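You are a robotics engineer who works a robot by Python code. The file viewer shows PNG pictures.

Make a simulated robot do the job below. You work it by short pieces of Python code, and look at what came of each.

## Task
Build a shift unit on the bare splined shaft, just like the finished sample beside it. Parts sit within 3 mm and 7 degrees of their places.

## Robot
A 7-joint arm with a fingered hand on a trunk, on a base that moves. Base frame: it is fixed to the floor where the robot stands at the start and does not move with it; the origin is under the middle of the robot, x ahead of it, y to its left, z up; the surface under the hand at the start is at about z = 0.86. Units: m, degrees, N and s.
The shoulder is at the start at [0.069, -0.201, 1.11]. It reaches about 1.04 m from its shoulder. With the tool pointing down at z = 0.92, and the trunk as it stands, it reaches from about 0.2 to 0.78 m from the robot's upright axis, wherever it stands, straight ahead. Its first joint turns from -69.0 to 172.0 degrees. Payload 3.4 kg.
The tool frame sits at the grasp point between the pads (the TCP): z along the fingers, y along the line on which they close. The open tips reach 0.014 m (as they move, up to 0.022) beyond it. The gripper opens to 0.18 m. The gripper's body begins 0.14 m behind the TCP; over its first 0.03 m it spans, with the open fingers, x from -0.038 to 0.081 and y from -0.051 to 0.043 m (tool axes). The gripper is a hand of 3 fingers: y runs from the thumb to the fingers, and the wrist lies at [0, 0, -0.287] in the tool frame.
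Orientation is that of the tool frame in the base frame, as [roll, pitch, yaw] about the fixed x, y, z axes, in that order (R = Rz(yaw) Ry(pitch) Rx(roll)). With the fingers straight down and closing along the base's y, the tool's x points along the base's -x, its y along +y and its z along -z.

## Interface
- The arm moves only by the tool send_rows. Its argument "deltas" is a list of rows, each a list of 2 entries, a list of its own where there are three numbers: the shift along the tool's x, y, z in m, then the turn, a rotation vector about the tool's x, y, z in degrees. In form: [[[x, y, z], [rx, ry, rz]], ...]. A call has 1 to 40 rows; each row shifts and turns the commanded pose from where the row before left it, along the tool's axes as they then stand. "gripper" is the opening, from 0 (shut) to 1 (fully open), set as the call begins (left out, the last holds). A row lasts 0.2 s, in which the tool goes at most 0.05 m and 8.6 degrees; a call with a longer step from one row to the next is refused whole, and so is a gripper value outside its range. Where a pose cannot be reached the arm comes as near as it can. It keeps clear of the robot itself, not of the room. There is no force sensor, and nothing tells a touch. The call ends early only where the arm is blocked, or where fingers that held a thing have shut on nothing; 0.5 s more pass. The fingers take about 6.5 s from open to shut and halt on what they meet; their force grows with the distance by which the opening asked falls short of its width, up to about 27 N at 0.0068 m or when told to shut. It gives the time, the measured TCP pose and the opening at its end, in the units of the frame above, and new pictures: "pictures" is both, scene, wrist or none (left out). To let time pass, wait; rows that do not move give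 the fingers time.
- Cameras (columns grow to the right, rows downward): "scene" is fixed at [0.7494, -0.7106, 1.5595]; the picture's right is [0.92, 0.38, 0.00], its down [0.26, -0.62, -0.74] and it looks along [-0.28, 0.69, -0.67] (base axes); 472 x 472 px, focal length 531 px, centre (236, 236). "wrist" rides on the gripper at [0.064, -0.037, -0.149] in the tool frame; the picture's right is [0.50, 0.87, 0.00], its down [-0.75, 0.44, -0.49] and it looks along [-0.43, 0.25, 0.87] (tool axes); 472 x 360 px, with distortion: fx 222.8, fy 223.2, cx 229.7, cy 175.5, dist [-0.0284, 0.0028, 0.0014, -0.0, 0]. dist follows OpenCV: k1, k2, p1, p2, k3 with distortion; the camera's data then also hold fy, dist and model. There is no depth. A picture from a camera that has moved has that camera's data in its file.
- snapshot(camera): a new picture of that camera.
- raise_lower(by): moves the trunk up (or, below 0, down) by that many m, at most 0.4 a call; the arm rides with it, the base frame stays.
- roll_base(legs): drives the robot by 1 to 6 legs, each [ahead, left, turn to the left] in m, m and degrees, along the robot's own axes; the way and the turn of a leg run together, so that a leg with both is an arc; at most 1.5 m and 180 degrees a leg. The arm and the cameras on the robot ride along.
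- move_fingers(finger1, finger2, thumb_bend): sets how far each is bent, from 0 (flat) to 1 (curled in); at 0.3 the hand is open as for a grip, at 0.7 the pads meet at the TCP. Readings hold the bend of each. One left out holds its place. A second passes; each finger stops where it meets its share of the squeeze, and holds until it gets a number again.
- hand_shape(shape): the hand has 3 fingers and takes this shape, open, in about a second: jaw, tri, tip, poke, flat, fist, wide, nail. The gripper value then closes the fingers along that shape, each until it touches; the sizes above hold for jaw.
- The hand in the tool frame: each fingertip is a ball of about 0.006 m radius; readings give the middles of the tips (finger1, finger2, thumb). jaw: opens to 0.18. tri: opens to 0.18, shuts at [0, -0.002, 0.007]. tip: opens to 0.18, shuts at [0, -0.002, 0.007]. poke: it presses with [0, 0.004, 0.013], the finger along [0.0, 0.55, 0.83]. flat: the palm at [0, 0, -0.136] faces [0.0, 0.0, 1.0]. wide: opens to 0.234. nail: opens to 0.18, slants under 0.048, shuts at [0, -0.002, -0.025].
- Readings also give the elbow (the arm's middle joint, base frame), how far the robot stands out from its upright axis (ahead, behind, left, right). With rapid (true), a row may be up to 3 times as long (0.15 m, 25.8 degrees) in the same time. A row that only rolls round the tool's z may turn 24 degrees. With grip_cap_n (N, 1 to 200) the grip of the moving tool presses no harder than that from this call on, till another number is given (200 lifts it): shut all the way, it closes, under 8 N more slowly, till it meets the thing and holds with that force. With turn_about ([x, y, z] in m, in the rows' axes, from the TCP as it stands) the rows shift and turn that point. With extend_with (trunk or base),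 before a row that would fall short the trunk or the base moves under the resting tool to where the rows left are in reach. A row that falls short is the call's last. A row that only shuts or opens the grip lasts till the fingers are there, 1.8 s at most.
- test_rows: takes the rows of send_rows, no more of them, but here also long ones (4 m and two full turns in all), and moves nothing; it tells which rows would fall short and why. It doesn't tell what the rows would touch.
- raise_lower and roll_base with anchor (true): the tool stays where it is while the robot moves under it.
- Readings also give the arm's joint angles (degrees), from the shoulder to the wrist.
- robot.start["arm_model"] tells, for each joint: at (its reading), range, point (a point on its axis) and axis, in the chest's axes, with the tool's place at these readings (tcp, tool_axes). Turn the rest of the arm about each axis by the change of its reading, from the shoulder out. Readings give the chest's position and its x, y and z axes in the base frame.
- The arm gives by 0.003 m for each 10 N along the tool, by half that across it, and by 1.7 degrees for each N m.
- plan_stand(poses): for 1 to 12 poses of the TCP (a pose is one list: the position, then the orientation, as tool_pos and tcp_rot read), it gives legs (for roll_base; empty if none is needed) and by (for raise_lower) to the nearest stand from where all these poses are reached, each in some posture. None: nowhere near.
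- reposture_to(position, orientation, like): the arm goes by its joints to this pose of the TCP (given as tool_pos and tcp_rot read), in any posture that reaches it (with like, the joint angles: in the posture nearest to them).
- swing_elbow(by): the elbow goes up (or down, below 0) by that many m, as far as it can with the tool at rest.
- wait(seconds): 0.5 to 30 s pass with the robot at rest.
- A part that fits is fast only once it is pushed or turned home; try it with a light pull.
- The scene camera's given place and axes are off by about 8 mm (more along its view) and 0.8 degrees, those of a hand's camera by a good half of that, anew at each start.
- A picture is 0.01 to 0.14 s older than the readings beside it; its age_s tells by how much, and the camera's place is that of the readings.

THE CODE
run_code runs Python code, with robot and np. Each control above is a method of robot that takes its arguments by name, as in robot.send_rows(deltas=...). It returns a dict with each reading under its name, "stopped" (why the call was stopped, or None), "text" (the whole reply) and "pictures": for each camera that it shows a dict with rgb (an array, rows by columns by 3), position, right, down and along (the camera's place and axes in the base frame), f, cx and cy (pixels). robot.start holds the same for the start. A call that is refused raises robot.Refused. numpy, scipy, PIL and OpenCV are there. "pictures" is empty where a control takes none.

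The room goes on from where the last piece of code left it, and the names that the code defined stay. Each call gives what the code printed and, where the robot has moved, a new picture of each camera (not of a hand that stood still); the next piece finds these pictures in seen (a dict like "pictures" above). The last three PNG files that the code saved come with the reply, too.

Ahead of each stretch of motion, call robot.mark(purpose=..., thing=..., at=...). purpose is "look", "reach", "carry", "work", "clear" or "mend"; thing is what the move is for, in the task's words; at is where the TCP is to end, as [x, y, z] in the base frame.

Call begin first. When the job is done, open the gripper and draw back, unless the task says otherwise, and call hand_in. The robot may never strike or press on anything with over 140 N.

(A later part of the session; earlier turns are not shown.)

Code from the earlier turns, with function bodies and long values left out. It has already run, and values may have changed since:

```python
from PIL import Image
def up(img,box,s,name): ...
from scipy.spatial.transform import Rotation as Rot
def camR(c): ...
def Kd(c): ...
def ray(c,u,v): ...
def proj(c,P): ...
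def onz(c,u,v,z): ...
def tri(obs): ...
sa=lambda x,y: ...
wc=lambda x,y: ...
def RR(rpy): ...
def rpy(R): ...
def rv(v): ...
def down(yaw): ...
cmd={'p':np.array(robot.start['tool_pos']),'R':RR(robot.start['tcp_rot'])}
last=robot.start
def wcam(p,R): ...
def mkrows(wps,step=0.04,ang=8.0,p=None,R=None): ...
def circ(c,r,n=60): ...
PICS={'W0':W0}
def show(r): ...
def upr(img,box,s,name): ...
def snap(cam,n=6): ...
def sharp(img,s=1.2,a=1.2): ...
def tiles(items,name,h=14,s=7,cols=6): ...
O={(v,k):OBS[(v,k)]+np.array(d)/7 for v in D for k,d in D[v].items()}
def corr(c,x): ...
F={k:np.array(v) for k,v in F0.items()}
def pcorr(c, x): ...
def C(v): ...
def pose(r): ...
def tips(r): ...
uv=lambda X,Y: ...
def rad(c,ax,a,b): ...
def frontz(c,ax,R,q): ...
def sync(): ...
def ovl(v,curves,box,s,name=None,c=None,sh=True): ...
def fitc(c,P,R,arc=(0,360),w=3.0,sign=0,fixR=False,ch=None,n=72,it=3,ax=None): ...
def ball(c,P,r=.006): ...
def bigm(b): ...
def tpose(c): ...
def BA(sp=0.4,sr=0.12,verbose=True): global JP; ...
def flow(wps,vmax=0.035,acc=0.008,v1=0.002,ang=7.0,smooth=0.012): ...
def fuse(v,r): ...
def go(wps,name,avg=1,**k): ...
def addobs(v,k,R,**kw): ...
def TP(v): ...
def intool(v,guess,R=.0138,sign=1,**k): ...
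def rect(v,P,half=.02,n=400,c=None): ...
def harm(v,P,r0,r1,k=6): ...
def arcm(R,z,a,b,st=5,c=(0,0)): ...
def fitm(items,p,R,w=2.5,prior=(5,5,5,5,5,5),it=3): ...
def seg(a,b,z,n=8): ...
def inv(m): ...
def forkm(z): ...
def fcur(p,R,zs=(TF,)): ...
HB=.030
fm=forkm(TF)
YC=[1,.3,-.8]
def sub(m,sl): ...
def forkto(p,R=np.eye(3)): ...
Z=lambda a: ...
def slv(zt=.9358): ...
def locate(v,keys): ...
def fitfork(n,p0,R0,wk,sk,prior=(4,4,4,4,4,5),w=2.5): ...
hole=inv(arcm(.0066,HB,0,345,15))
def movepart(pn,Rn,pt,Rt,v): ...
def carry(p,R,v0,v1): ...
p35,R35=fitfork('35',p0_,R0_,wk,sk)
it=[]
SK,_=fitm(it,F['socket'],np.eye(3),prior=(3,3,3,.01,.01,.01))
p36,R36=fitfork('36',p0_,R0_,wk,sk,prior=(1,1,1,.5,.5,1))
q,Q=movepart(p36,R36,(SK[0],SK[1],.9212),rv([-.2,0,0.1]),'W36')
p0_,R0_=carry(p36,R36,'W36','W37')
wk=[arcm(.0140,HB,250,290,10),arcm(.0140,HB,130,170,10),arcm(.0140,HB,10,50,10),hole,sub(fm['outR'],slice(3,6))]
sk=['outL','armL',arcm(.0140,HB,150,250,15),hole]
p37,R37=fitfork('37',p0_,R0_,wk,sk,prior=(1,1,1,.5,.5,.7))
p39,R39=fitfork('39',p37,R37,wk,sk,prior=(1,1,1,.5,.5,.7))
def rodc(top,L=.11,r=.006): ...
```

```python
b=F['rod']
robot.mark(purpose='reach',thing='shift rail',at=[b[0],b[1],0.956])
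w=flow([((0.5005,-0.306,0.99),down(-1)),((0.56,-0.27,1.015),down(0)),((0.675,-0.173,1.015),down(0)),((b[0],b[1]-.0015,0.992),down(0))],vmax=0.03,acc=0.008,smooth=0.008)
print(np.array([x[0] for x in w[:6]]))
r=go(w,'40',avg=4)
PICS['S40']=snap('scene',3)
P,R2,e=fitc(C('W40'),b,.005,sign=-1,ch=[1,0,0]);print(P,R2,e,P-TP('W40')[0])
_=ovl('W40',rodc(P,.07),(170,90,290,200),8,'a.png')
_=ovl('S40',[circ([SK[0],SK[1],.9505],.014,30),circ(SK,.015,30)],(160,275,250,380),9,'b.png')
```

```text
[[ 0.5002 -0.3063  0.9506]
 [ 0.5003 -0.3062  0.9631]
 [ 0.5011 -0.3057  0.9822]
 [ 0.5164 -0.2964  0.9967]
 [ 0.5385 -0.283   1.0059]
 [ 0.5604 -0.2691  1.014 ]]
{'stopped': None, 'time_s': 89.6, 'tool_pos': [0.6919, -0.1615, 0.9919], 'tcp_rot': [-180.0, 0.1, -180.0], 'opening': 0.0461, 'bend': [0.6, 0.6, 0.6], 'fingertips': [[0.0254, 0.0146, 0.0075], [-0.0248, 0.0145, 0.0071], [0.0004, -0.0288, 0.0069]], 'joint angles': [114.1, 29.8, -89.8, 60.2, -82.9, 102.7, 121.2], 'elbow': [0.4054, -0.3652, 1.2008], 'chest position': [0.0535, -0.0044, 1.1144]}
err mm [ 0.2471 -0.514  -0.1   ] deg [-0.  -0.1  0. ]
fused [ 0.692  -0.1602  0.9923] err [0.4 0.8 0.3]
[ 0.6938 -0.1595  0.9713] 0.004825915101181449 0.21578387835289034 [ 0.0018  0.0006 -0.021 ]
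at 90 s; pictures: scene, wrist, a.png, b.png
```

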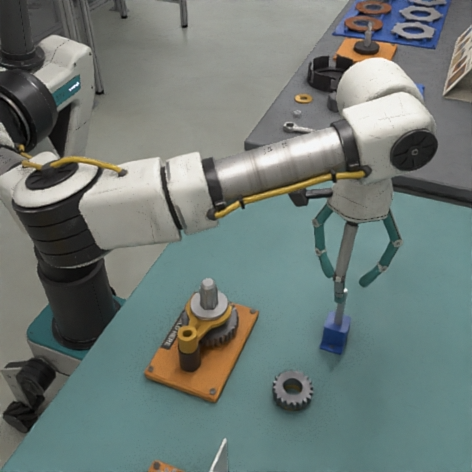

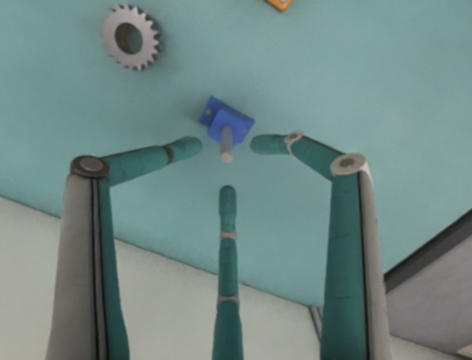

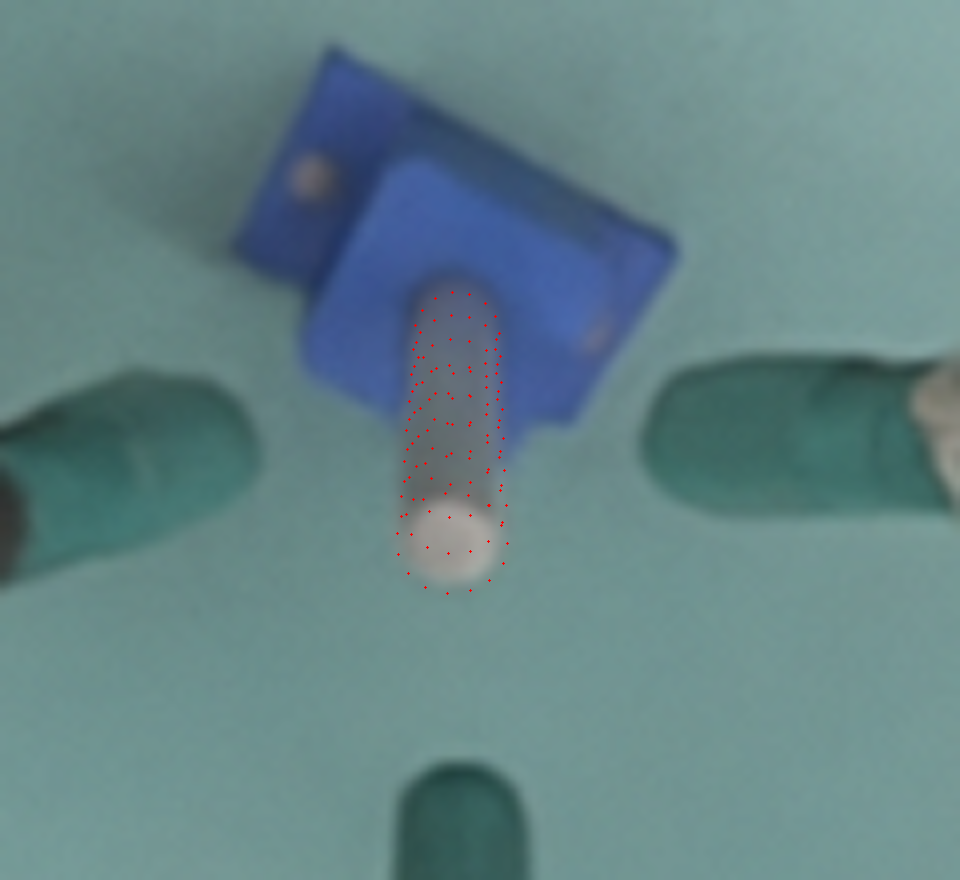

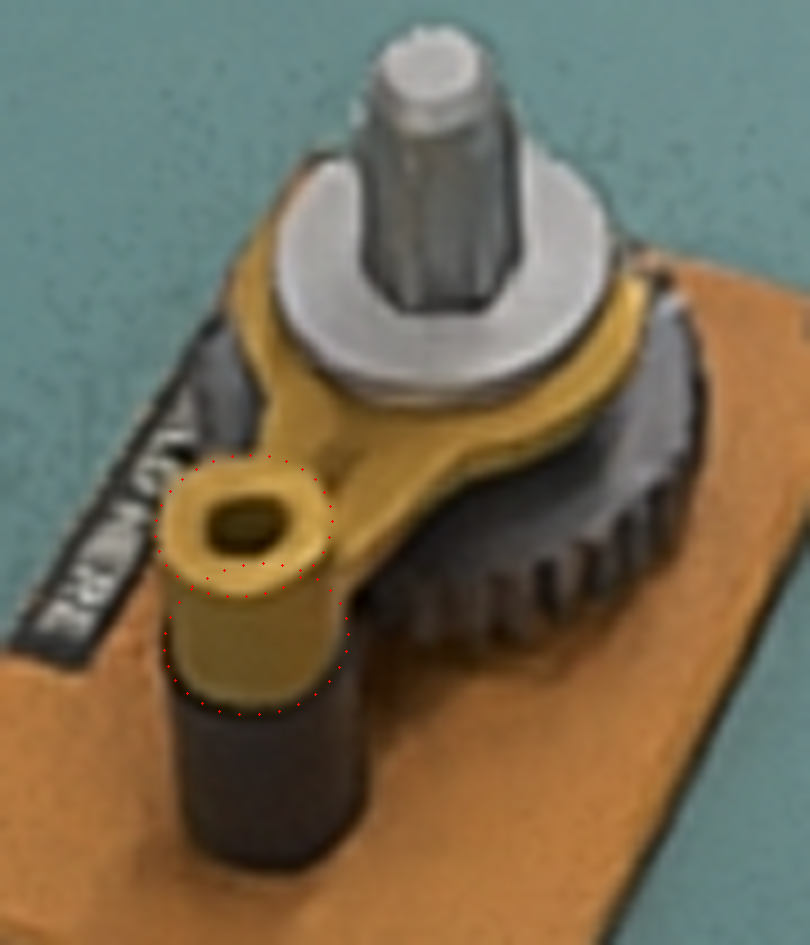

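```python
locate('W40',['small','rod'])
BA(sp=0.55,sr=0.1,verbose=False);print(F['rod'],F['socket'],F['shaft'],TP('W40')[0])
d=np.array([F['rod'][0],F['rod'][1]-.0005,0.956])-TP('W40')[0];print(d)
r=go(flow([(cmd['p']+d,down(0))],vmax=0.008,acc=0.004,v1=.001),'41',gripper=0.14,avg=3)
print(intool('W41',[0,0,-.0155],R=.005,sign=-1,ch=[1,0,0]))
locate('W41',['rod'])
_=ovl('W41',rodc(F['rod'],.07),(170,100,290,210),8,'a.png')
_=ovl('S41',[ball(C('S41'),t) for t in tips(last)],(295,250,395,360),8,'b.png')
```

```text
W40 small [ 1.8 -0.3] 14.0 0.11
W40 rod [ 2.2 -0.1] 4.8 0.22
loc [-1.74  0.12 -0.34  0.    0.02 -0.  ] [ 0.  -0.   0.5 -0.8] [ 0.6903 -0.1601  0.992 ]
W [ 3.0529 -1.9585 -8.2715 -0.1736 -0.0241  0.5882] [0.3136 0.3394 0.437  0.0684 0.0672 0.0575] 
S [-0.391  -0.0955 -3.3375  0.0865 -0.1073  0.4261] [1.3212 1.3077 0.9257 0.0936 0.0901 0.0738] [ 76.5422 -78.2112   7.2692  92.373  -29.6748   6.2961]
rms 0.1784457490734827
[ 0.6919 -0.1595  0.9714] [ 0.5021 -0.3054  0.9193] [ 0.502  -0.2301  0.9821] [ 0.6905 -0.1601  0.992 ]
[ 0.0014  0.     -0.036 ]
{'stopped': None, 'time_s': 91.3, 'tool_pos': [0.6937, -0.1602, 0.9559], 'tcp_rot': [-180.0, 0.1, -180.0], 'opening': 0.0244, 'bend': [0.64, 0.65, 0.64], 'fingertips': [[0.0166, 0.0107, 0.0069], [-0.0161, 0.0086, 0.0068], [0.0003, -0.019, 0.0072]], 'joint angles': [111.3, 30.7, -90.3, 62.2, -84.0, 99.6, 122.0], 'elbow': [0.4078, -0.371, 1.1856], 'chest position': [0.0534, -0.0044, 1.1144]}
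err mm [ 0.6481  0.758  -0.109 ] deg [-0.  -0.1  0. ]
fused [ 0.6929 -0.1592  0.9559] err [-0.2  1.8 -0.1]
(array([  0.31,   0.13, -15.5 ]), np.float64(4.84), 0.14, array([226.94, 177.12]), array([ 0.6925, -0.1591,  0.9714]))
W41 rod [0.6 0.5] 4.8 0.14
loc [-0.38 -0.35 -0.29  0.   -0.    0.  ] [-0.1 -0.5] [ 0.6925 -0.1595  0.9557]
at 91 s; pictures: scene, wrist, a.png, b.png
```

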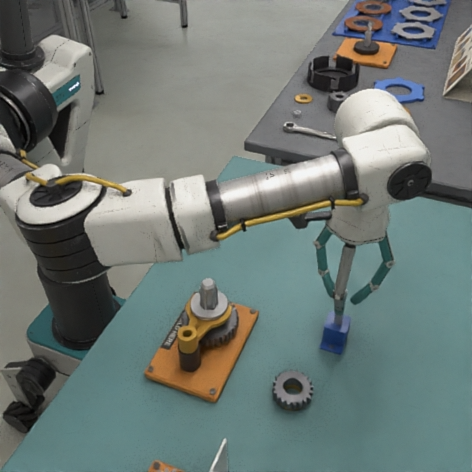

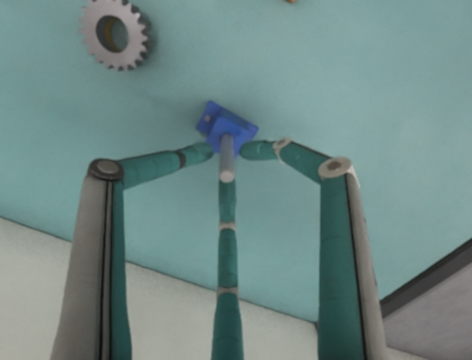

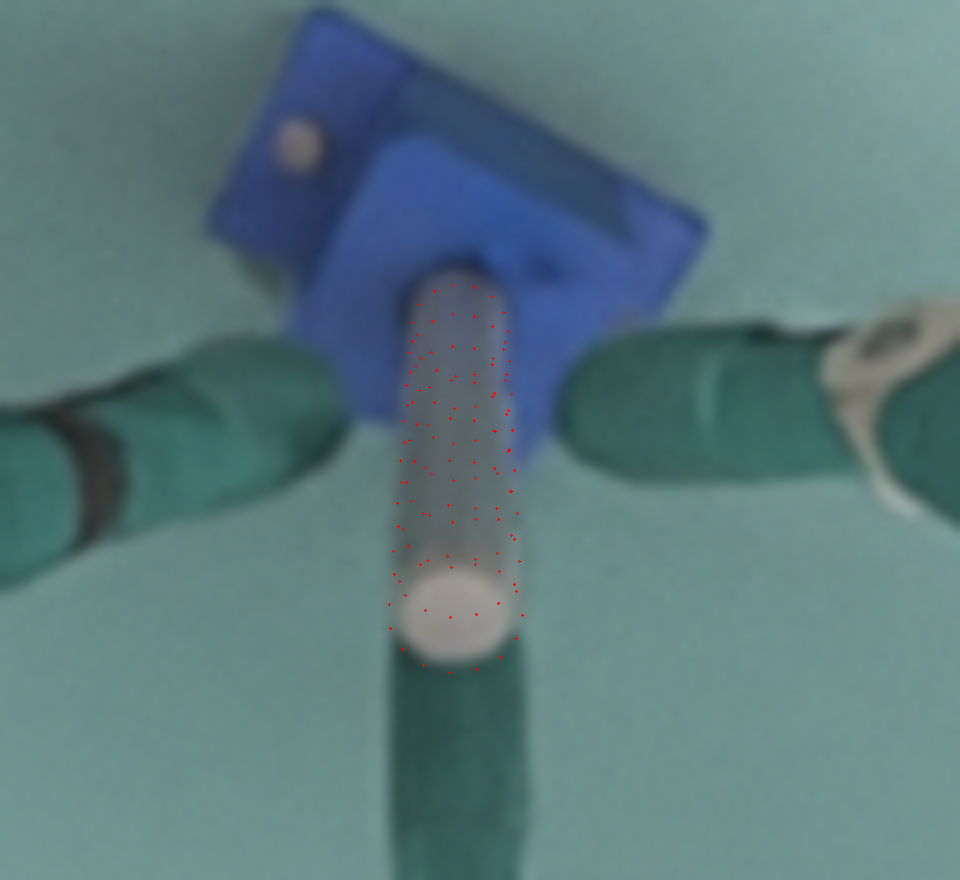

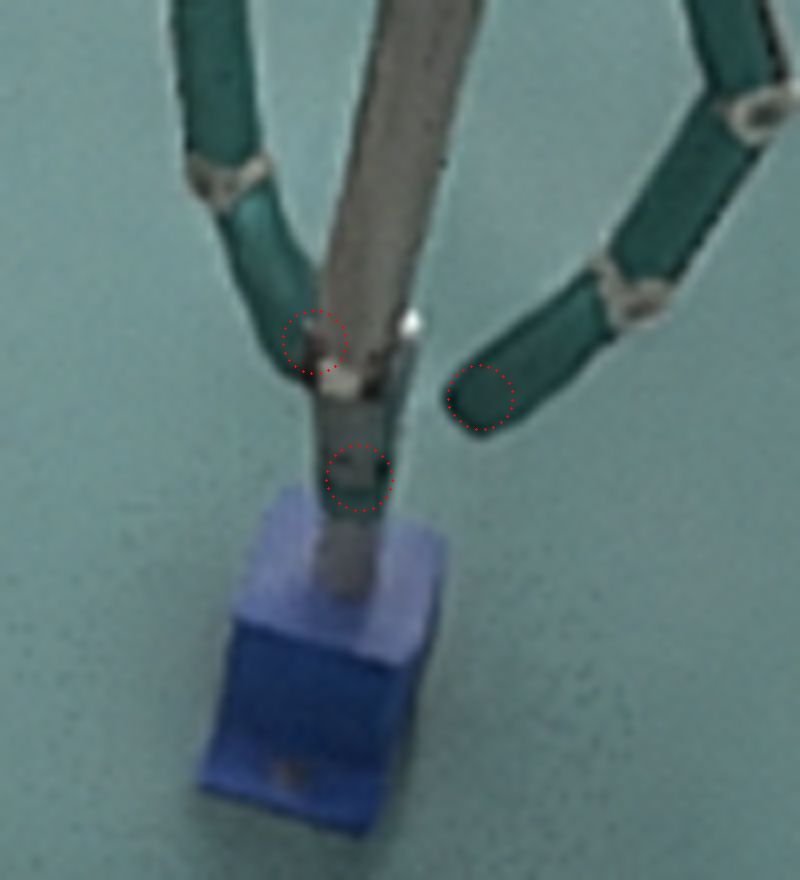

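```python
r=go([],'42',hold=1,gripper=0.0,grip_cap_n=16,avg=2)
a=intool('W42',[0,0,-.0155],R=.005,sign=-1,ch=[1,0,0]);print(a)
robot.mark(purpose='carry',thing='shift rail',at=[0.502,-0.305,0.981])
r=go(flow([(cmd['p']+[0,0.0005,.022],down(0))],vmax=0.006,acc=0.003),'43',avg=2)
a=intool('W43',[0,0,-.0155],R=.005,sign=-1,ch=[1,0,0]);print(a)
Image.fromarray(np.hstack([ovl(v,[],(185,100,275,210),6) for v in ('W42','W43')])).save('a.png')
Image.fromarray(np.hstack([ovl(v,[],(295,240,395,360),6) for v in ('S42','S43')])).save('b.png')
```

```text
{'stopped': None, 'time_s': 92.5, 'tool_pos': [0.6938, -0.1601, 0.9555], 'tcp_rot': [-180.0, 0.1, -180.0], 'opening': 0.0097, 'bend': [0.68, 0.69, 0.68], 'fingertips': [[0.0084, 0.006, 0.0065], [-0.0073, 0.0036, 0.0072], [0.0001, -0.0081, 0.0054]], 'joint angles': [111.3, 30.7, -90.3, 62.3, -84.0, 99.6, 122.0], 'elbow': [0.4078, -0.371, 1.1856], 'chest position': [0.0535, -0.0044, 1.1143]}
err mm [ 0.7481  0.858  -0.509 ] deg [-0.  -0.1  0. ]
fused [ 0.6929 -0.1591  0.9555] err [-0.1  1.8 -0.5]
(array([  0.48,   1.46, -15.5 ]), np.float64(5.19), 0.52, array([228.66, 177.72]), array([ 0.6924, -0.1577,  0.971 ]))
{'stopped': None, 'time_s': 94.1, 'tool_pos': [0.6925, -0.1594, 0.9783], 'tcp_rot': [-180.0, 0.1, -180.0], 'opening': 0.0099, 'bend': [0.68, 0.69, 0.68], 'fingertips': [[0.0096, 0.0057, 0.0073], [-0.0068, 0.005, 0.0069], [0.0001, -0.0081, 0.0054]], 'joint angles': [113.0, 30.0, -89.8, 60.8, -83.4, 101.6, 121.5], 'elbow': [0.4088, -0.3659, 1.1938], 'chest position': [0.0535, -0.0044, 1.1144]}
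err mm [-0.5519  1.058   0.291 ] deg [-0.  -0.1  0. ]
fused [ 0.6925 -0.1588  0.9788] err [-0.6  1.6  0.8]
(array([  0.41,   1.9 , -15.5 ]), np.float64(5.02), 0.5, array([229.16, 178.06]), array([ 0.692 , -0.1569,  0.9943]))
at 94 s; pictures: scene, wrist, a.png, b.png
```

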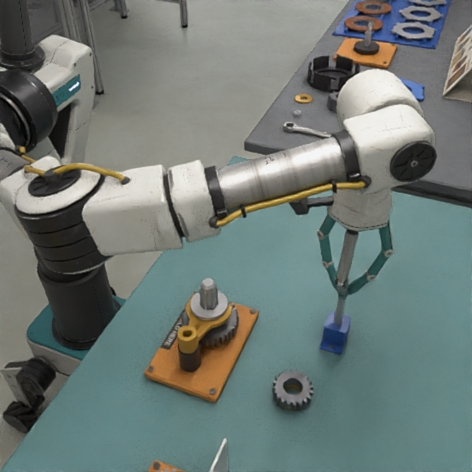

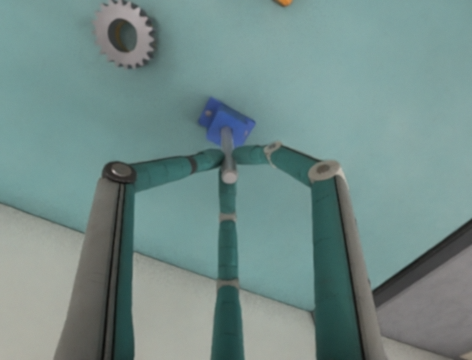

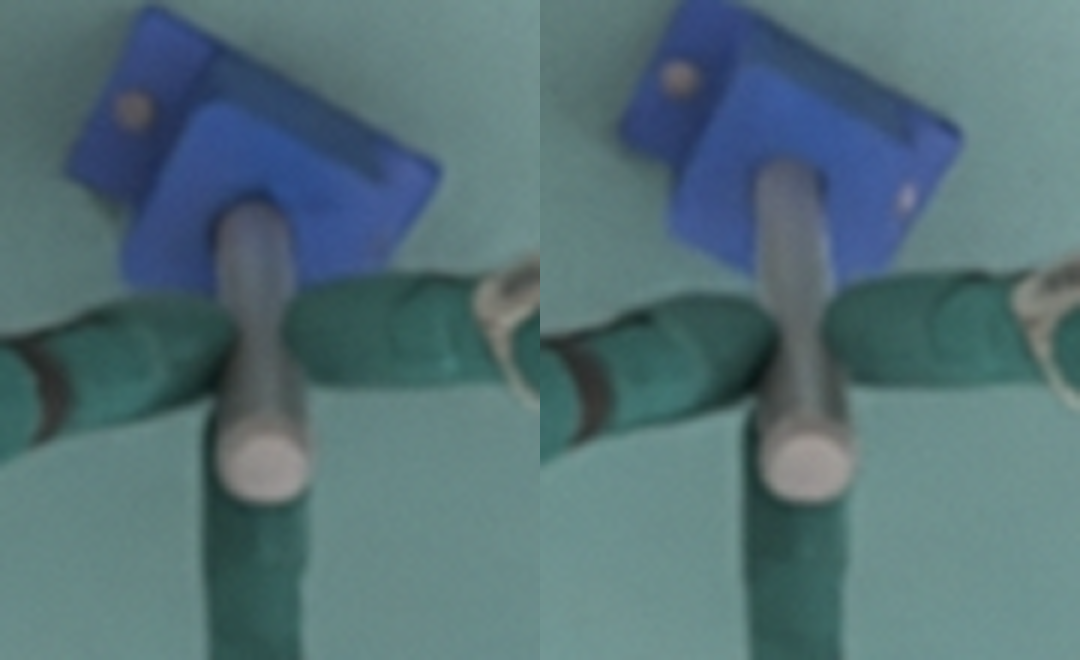

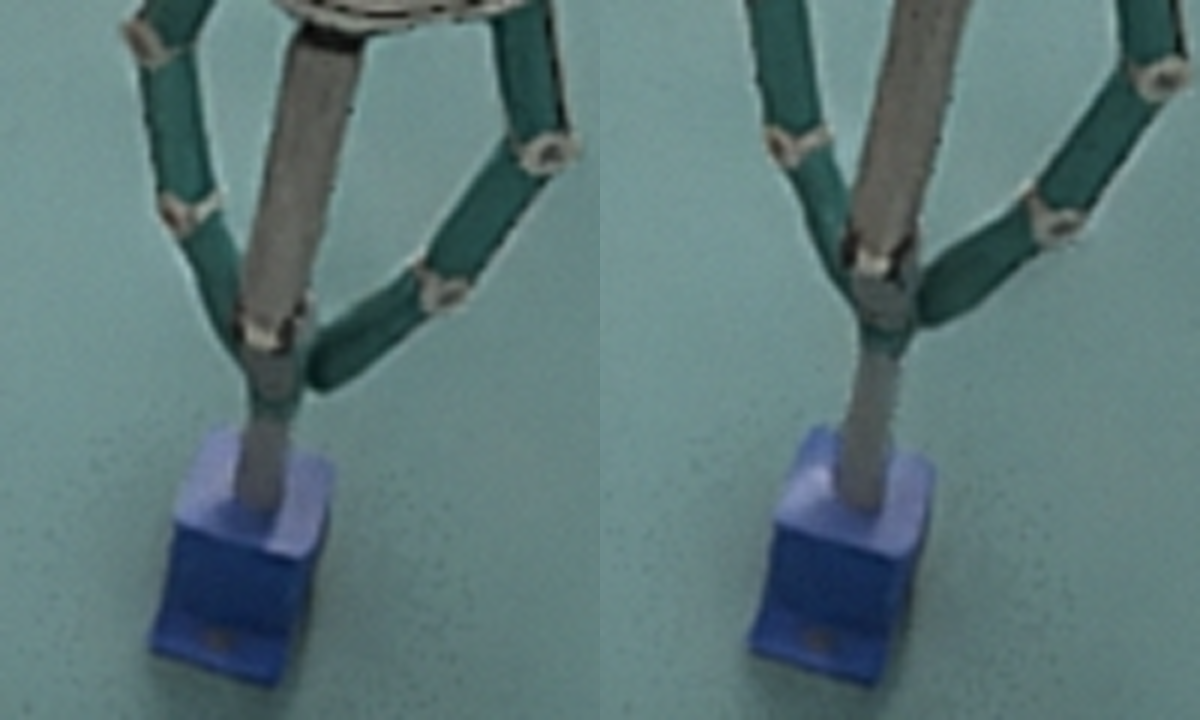

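```python
r=go(flow([(cmd['p']+[0,0,.03],down(0)),((0.68,-0.17,1.04),down(0)),((0.62,-0.225,1.068),down(0)),((0.53,-0.295,1.068),down(0)),((0.5025,-0.307,1.062),down(0))],vmax=0.014,acc=0.003,v1=.001,smooth=.008),'44',avg=4)
PICS['S44']=snap('scene',3)
locate('W44',['s1','s4','t4','small','shaft'])
a=intool('W44',[0,0.002,-.0155],R=.005,sign=-1,ch=[1,0,0]);print(a)
Image.fromarray(np.hstack([ovl('W44',[],(195,95,265,200),9),ovl('S44',[],(155,245,225,350),9)])).save('a.png')
BT=np.array([.5021,-.3050,.9505])
Image.fromarray(np.hstack([ovl('W44',rodc(a[4])+[circ(BT,.014)],(195,95,265,200),9),ovl('S44',rodc(a[4])+[circ(BT,.014)],(155,245,225,350),9)])).save('b.png')
```

```text
{'stopped': None, 'time_s': 99.7, 'tool_pos': [0.503, -0.3055, 1.0613], 'tcp_rot': [-179.7, -0.1, -180.0], 'opening': 0.0103, 'bend': [0.68, 0.69, 0.68], 'fingertips': [[0.0087, 0.0044, 0.008], [-0.0074, 0.0037, 0.0077], [0.0003, -0.0087, 0.0062]], 'joint angles': [133.4, 60.8, -99.3, 94.9, -71.8, 109.1, 125.7], 'elbow': [0.2493, -0.5229, 1.2278], 'chest position': [0.0521, -0.006, 1.1145]}
err mm [ 0.5  1.5 -0.7] deg [-0.3     0.1     0.0003]
fused [ 0.5026 -0.3054  1.0615] err [ 0.1  1.6 -0.5]
W44 s1 [-0.1 -1. ] 4.5 0.11
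W44 s4 [-0.1 -1.8] 4.1 0.15
W44 t4 [-0.  -1.3] 4.7 0.11
W44 small [-0.6 -1.2] 13.6 0.14
W44 shaft [ 1.9 -2.1] 9.5 0.63
loc [-0.46  1.03  0.17  0.07 -0.08  0.05] [-0.6  0.4  0.3  1.2  0.1  0.3 -0.8  0.5  4.7 -2.5] [ 0.5022 -0.3044  1.0617]
(array([  0.26,   2.05, -15.5 ]), np.float64(4.78), 0.26, array([229.23, 178.31]), array([ 0.5019, -0.3023,  1.0772]))
at 100 s; pictures: scene, wrist, a.png, b.png
```

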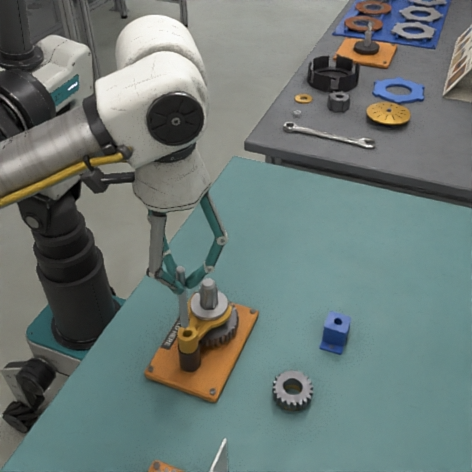

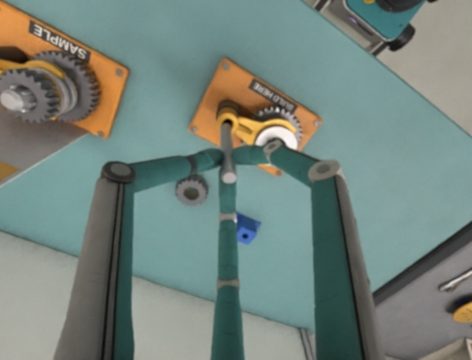

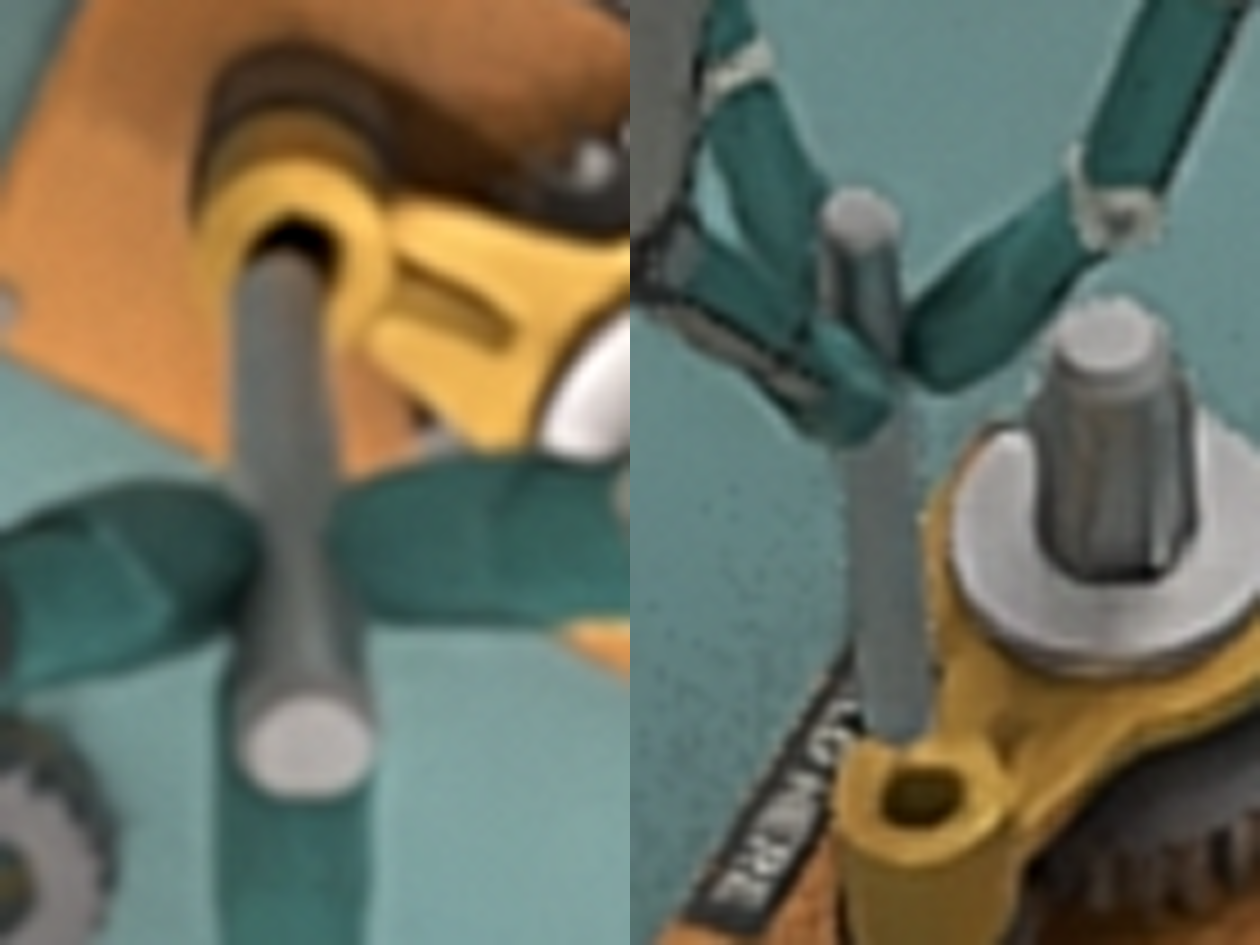

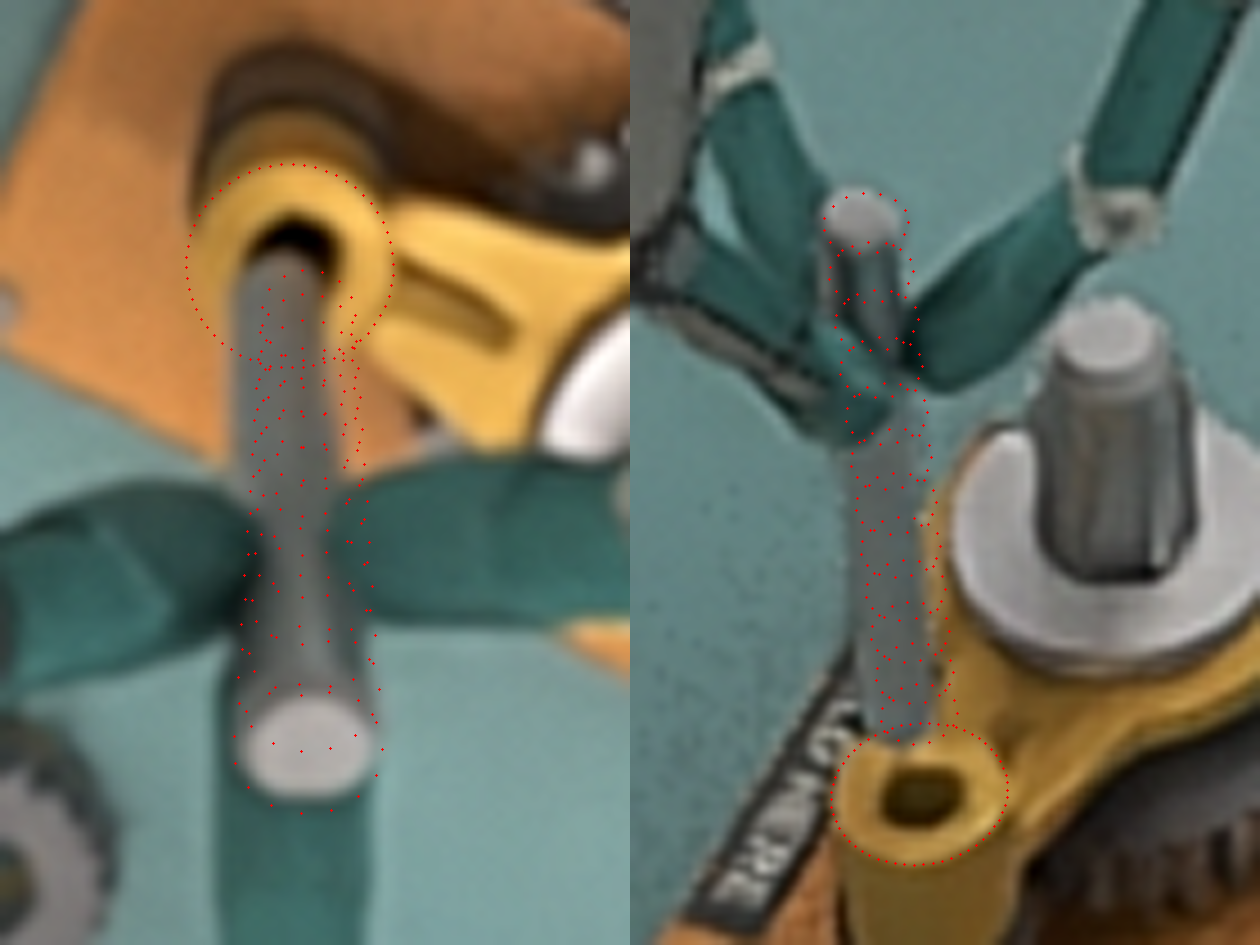

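```python
del O[('W44','shaft')];locate('W44',[])
def sil(v,top,z0,z1,side,R=.006,n=14):
    d=np.array(top)-C(v)['position'];d[2]=0;D=np.linalg.norm(d);d/=D;l=np.cross([0,0,1],d)*side
    e=l*np.sqrt(1-(R/D)**2)-d*R/D
    return e*R+np.outer(np.linspace(-z0,-z1,n),[0,0,1]),np.tile(e,(n,1)),np.tile([0,0,1.],(n,1))
def fitrod(n,top,R0,zw=(.05,.098),zs=(.05,.098),w=3):
    it=[('W'+n,arcm(.0048,0,0,340,20),-1,[1,0,0]),('S'+n,arcm(.005,0,0,340,20),-1,[1,0,0])]
    for s in (1,-1): it+=[('W'+n,sil('W'+n,top,*zw,s),0,None),('S'+n,sil('S'+n,top,*zs,s),0,None)]
    p,R=fitm(it,top,R0,w=w,prior=(4,4,2,4,4,.01),it=4);print('top',p,'bottom',p+R@[0,0,-.11],'tilt',Rot.from_matrix(R).as_rotvec(degrees=True).round(2));return p,R
def rodc2(p,R,zs=(0,.06,.08,.107)): return [p+circ([0,0,-z],.006,20)@R.T for z in zs]
pr,Rr=fitrod('44',a[4],rv([-1.5,0.5,0]))
it=[('W44',arcm(.0141,0,130,310,10),-1,YC),('W44',arcm(.0064,0,130,280,15),1,None),('S44',arcm(.0064,0,0,345,15),1,None),('S44',arcm(.0141,0,170,370,10),-1,YC),('S40',arcm(.0064,0,0,345,15),1,None),('W39',arcm(.0064,0,0,345,15),1,None)]
B,_=fitm(it,BT,np.eye(3),prior=(2,2,1,.01,.01,.01));print('boss top',B)
Image.fromarray(np.hstack([ovl('W44',rodc2(pr,Rr)+[circ(B,.014)],(195,95,265,200),9),ovl('S44',rodc2(pr,Rr)+[circ(B,.014)],(155,245,225,350),9)])).save('b.png')
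```

```text
loc [ 0.06  0.72  0.21  0.12 -0.01  0.  ] [-0.1 -0.2  0.8  0.4  0.4  0.1 -0.1  0.4] [ 0.5027 -0.3047  1.0617]
x [-0.32 -0.82  1.79 -1.07 -0.33 -0.  ] sd [0.3  0.25 0.59 0.26 0.29 0.01] res [(0.07, 0.24), (-0.35, 0.36), (0.4, 0.25), (-0.12, 0.48), (0.32, 0.19), (-0.16, 0.61)]
top [ 0.5016 -0.3031  1.0789] bottom [ 0.5013 -0.308   0.9691] tilt [-2.57  0.17 -0.01]
x [-0.18  0.6  -1.49 -0.    0.   -0.  ] sd [0.13 0.16 0.31 0.01 0.01 0.01] res [(0.21, 0.26), (-0.18, 0.14), (-0.16, 0.24), (0.24, 0.37), (-0.12, 0.22), (0.31, 0.27)]
boss top [ 0.5019 -0.3044  0.949 ]
at 100 s; pictures: b.png
```

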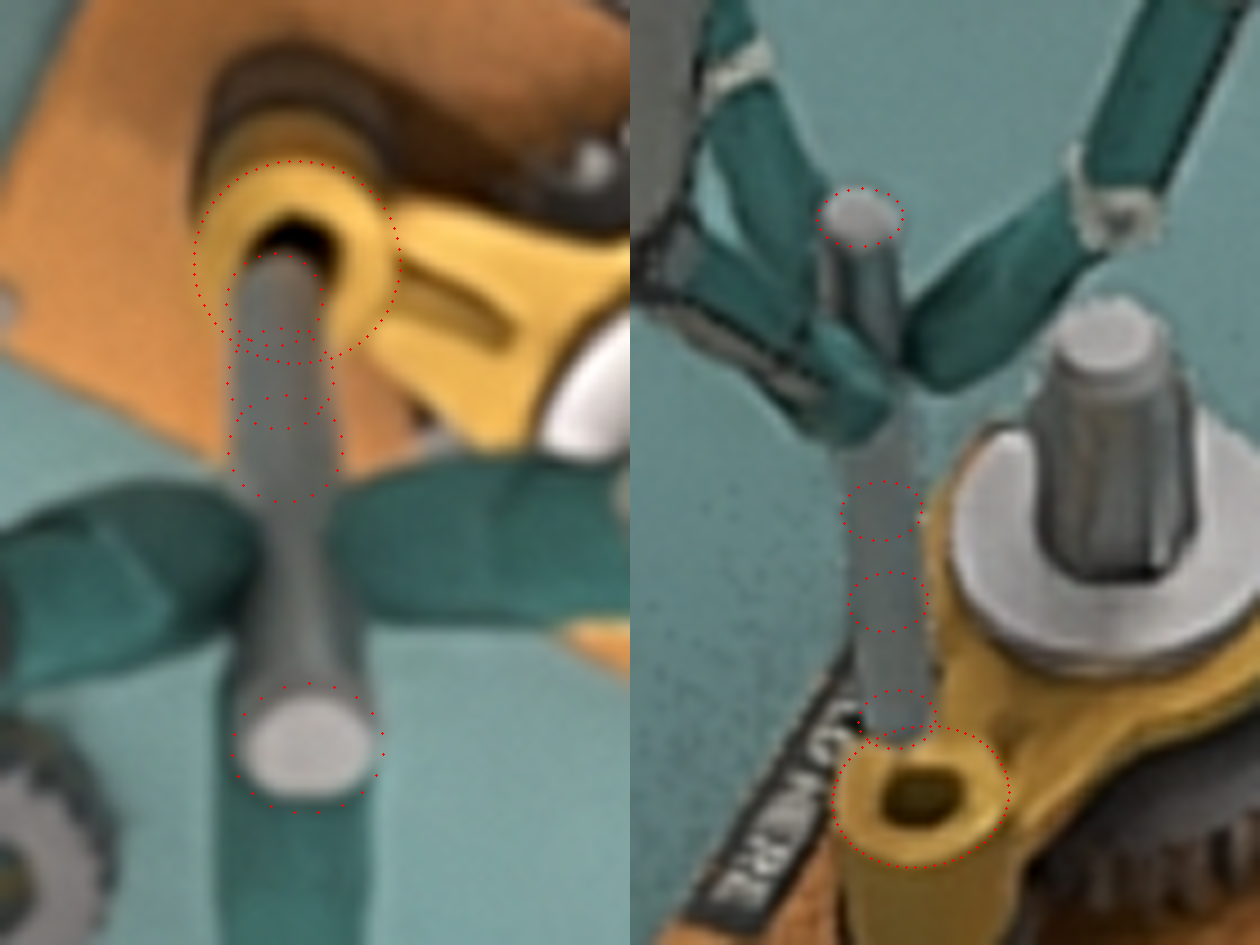

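```python
q,Q=movepart(pr,Rr,(.5020,-.3050,.9545+.11),np.eye(3),'W44');print(q-cmd['p'])
r=go(flow([(q,Q)],vmax=0.004,acc=0.002,v1=.0008,ang=1),'45',avg=4)
PICS['S45']=snap('scene',3)
locate('W45',['s1','s4','t4','small'])
pr0,Rr0=carry(pr,Rr,'W44','W45');print('expected bottom',pr0+Rr0@[0,0,-.11])
pr2,Rr2=fitrod('45',pr0,Rr0,zw=(.05,.09),w=2)
Image.fromarray(np.hstack([ovl('W45',[],(195,95,265,200),9),ovl('S45',[],(155,250,225,355),9)])).save('a.png')
Image.fromarray(np.hstack([ovl('W45',rodc2(pr2,Rr2)+[circ(BT,.014)],(195,95,265,200),9),ovl('S45',rodc2(pr2,Rr2)+[circ(BT,.014)],(155,250,225,355),9)])).save('b.png')
print(fitc(C('W45'),BT,.0141,sign=-1,ch=YC,arc=(130,310)),fitc(C('S45'),BT,.0141,sign=-1,ch=YC,arc=(170,370)))
```

```text
[ 0.0005 -0.0011 -0.0145]
{'stopped': None, 'time_s': 101.1, 'tool_pos': [0.5029, -0.3075, 1.0474], 'tcp_rot': [177.7, 0.2, 179.9], 'opening': 0.0097, 'bend': [0.68, 0.7, 0.68], 'fingertips': [[0.0087, 0.0044, 0.008], [-0.0074, 0.0041, 0.0065], [0.0003, -0.0087, 0.0062]], 'joint angles': [131.8, 63.0, -99.0, 95.9, -71.5, 106.8, 125.0], 'elbow': [0.2417, -0.531, 1.2159], 'chest position': [0.0522, -0.0061, 1.1144]}
err mm [-0.065   0.6354 -0.1026] deg [-0.2698 -0.0274 -0.106 ]
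fused [ 0.5033 -0.3073  1.0481] err [0.3 0.9 0.6]
W45 s1 [ 1.  -1.2] 4.5 0.13
W45 s4 [ 1.  -1.9] 4.2 0.1
W45 t4 [ 1.  -1.3] 4.6 0.13
W45 small [ 1.1 -1.3] 13.6 0.11
loc [-0.64  0.83  0.14  0.11  0.08  0.01] [ 0.2 -0.3  0.9  0.3  0.1 -0.   0.4 -0.1] [ 0.5027 -0.3064  1.0483]
expected bottom [ 0.5016 -0.3056  0.9556]
x [-0.64 -1.13  1.15  1.14 -0.52  0.  ] sd [0.31 0.27 0.57 0.26 0.29 0.01] res [(0.15, 0.2), (0.54, 0.36), (0.32, 0.23), (-0.2, 0.47), (0.32, 0.27), (-0.17, 0.5)]
top [ 0.5008 -0.3067  1.0667] bottom [ 0.5019 -0.3045  0.9567] tilt [ 1.14 -0.57 -0.04]
(array([ 0.5019, -0.3053,  0.9505]), np.float64(0.013702192522839626), 0.371394381030106) (array([ 0.5019, -0.3046,  0.9505]), np.float64(0.01394689334946176), 0.2275796670240607)
at 101 s; pictures: scene, wrist, a.png, b.png
```

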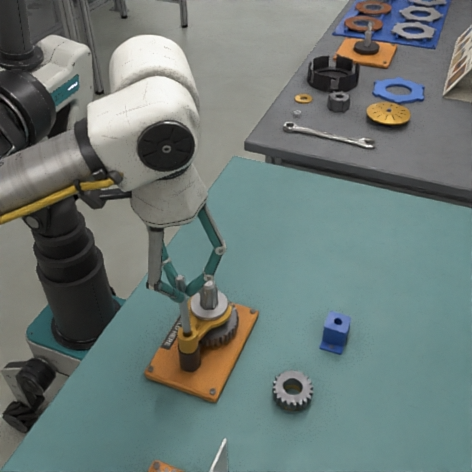

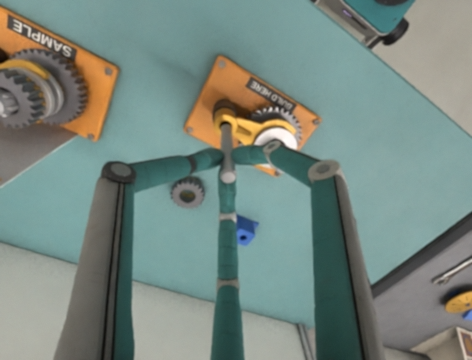

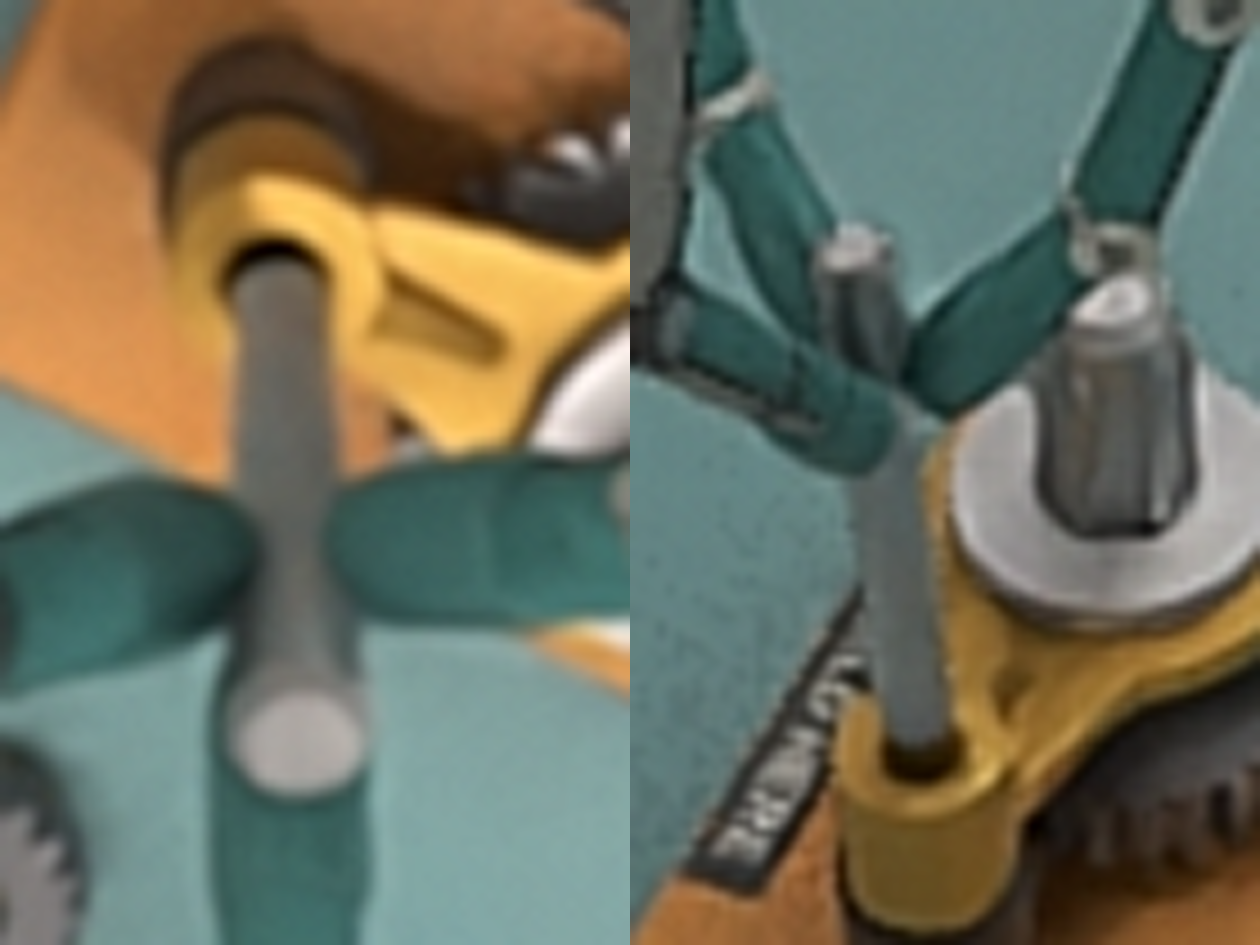

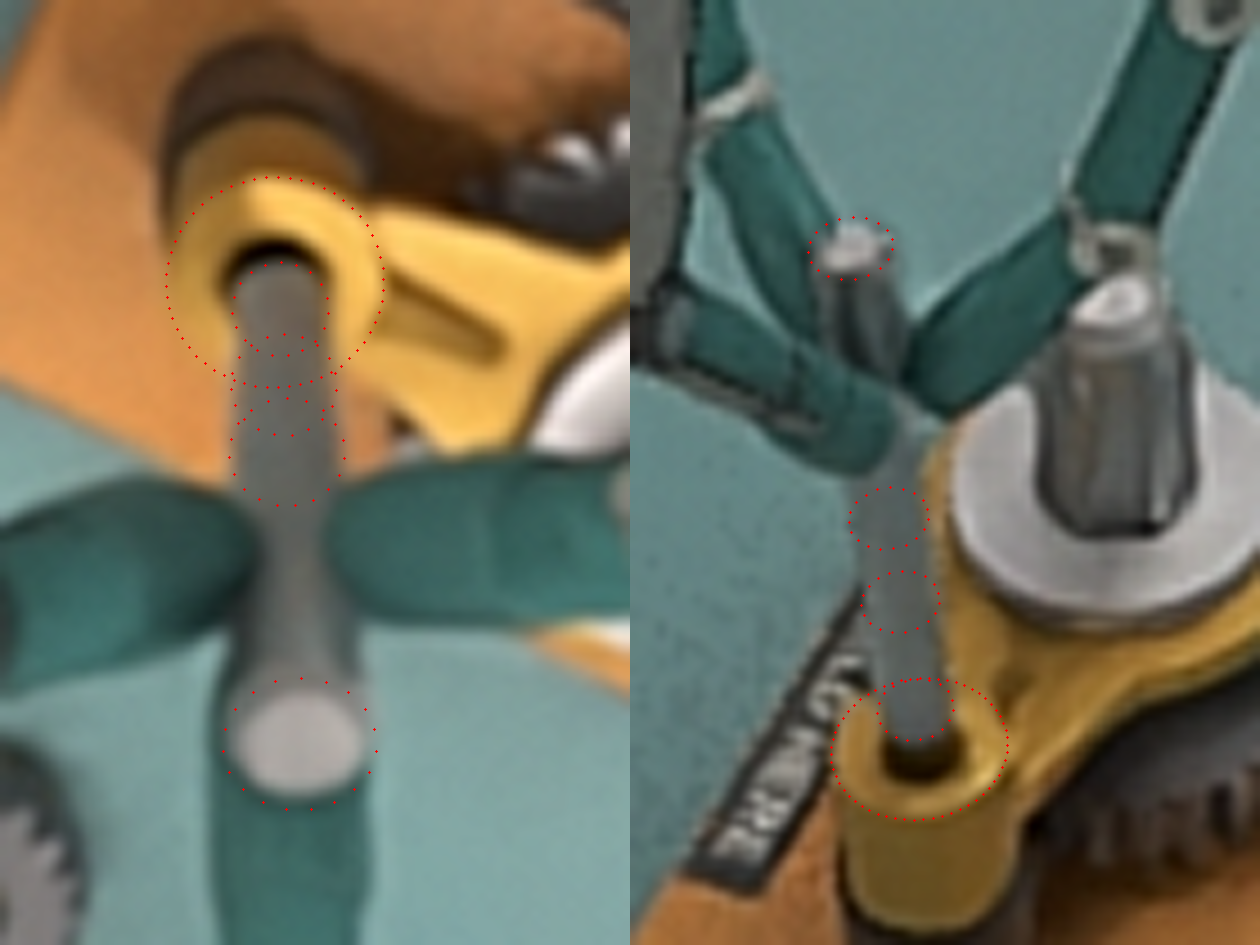

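```python
robot.mark(purpose='work',thing='shift rail',at=[0.503,-0.305,0.979])
q=cmd['p']+[0.0001,-.0006,0]
r=go(flow([(q+[0,0,-.003],cmd['R']),(q+[0,0,-.018],cmd['R'])],vmax=0.003,acc=0.0015,v1=.001,smooth=.001),'46',avg=3)
PICS['S46']=snap('scene',3)
locate('W46',['s1','s4','t4','small'])
pr0,Rr0=carry(pr2,Rr2,'W45','W46');print('expected',pr0,pr0+Rr0@[0,0,-.11])
pr3,Rr3=fitrod('46',pr0,Rr0,zw=(.05,.08),zs=(.05,.085),w=2)
Image.fromarray(np.hstack([ovl('W46',rodc2(pr0,Rr0,(0,))+[circ(BT,.014)],(195,95,265,200),9),ovl('S46',rodc2(pr0,Rr0,(0,))+[circ(BT,.014)],(155,260,225,365),9)])).save('b.png')
```

```text
{'stopped': None, 'time_s': 103.0, 'tool_pos': [0.5013, -0.3077, 1.0303], 'tcp_rot': [177.7, 0.2, 179.9], 'opening': 0.0097, 'bend': [0.68, 0.7, 0.68], 'fingertips': [[0.0087, 0.0044, 0.008], [-0.0074, 0.0041, 0.0065], [0.0003, -0.0087, 0.0062]], 'joint angles': [130.3, 64.1, -99.3, 97.4, -72.5, 105.2, 125.0], 'elbow': [0.2392, -0.5341, 1.2087], 'chest position': [0.0522, -0.0061, 1.1144]}
err mm [-1.765   1.0354  0.7974] deg [-0.2698 -0.0274 -0.106 ]
fused [ 0.5016 -0.3079  1.0299] err [-1.5  0.9  0.4]
W46 s1 [-0.8 -0.2] 4.8 0.09
W46 s4 [-0.8 -1. ] 4.2 0.11
W46 t4 [-1.2 -0.4] 4.9 0.09
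W46 small [-0.8 -0.6] 13.6 0.12
loc [ 0.64  0.28  0.24  0.05 -0.04  0.04] [-0.6 -0.1  0.6  0.8 -0.1  0.7  0.2 -0.4] [ 0.5022 -0.3076  1.0302]
expected [ 0.5004 -0.3079  1.0486] [ 0.5016 -0.3058  0.9386]
x [ 0.5   0.06 -1.14  0.52  0.67  0.  ] sd [0.22 0.24 0.41 0.27 0.31 0.01] res [(0.11, 0.21), (-0.06, 0.27), (0.62, 0.36), (-0.53, 0.52), (0.45, 0.17), (-0.22, 0.64)]
top [ 0.5009 -0.3078  1.0475] bottom [ 0.5008 -0.3048  0.9375] tilt [ 1.59  0.04 -0.05]
at 103 s; pictures: scene, wrist, b.png
```

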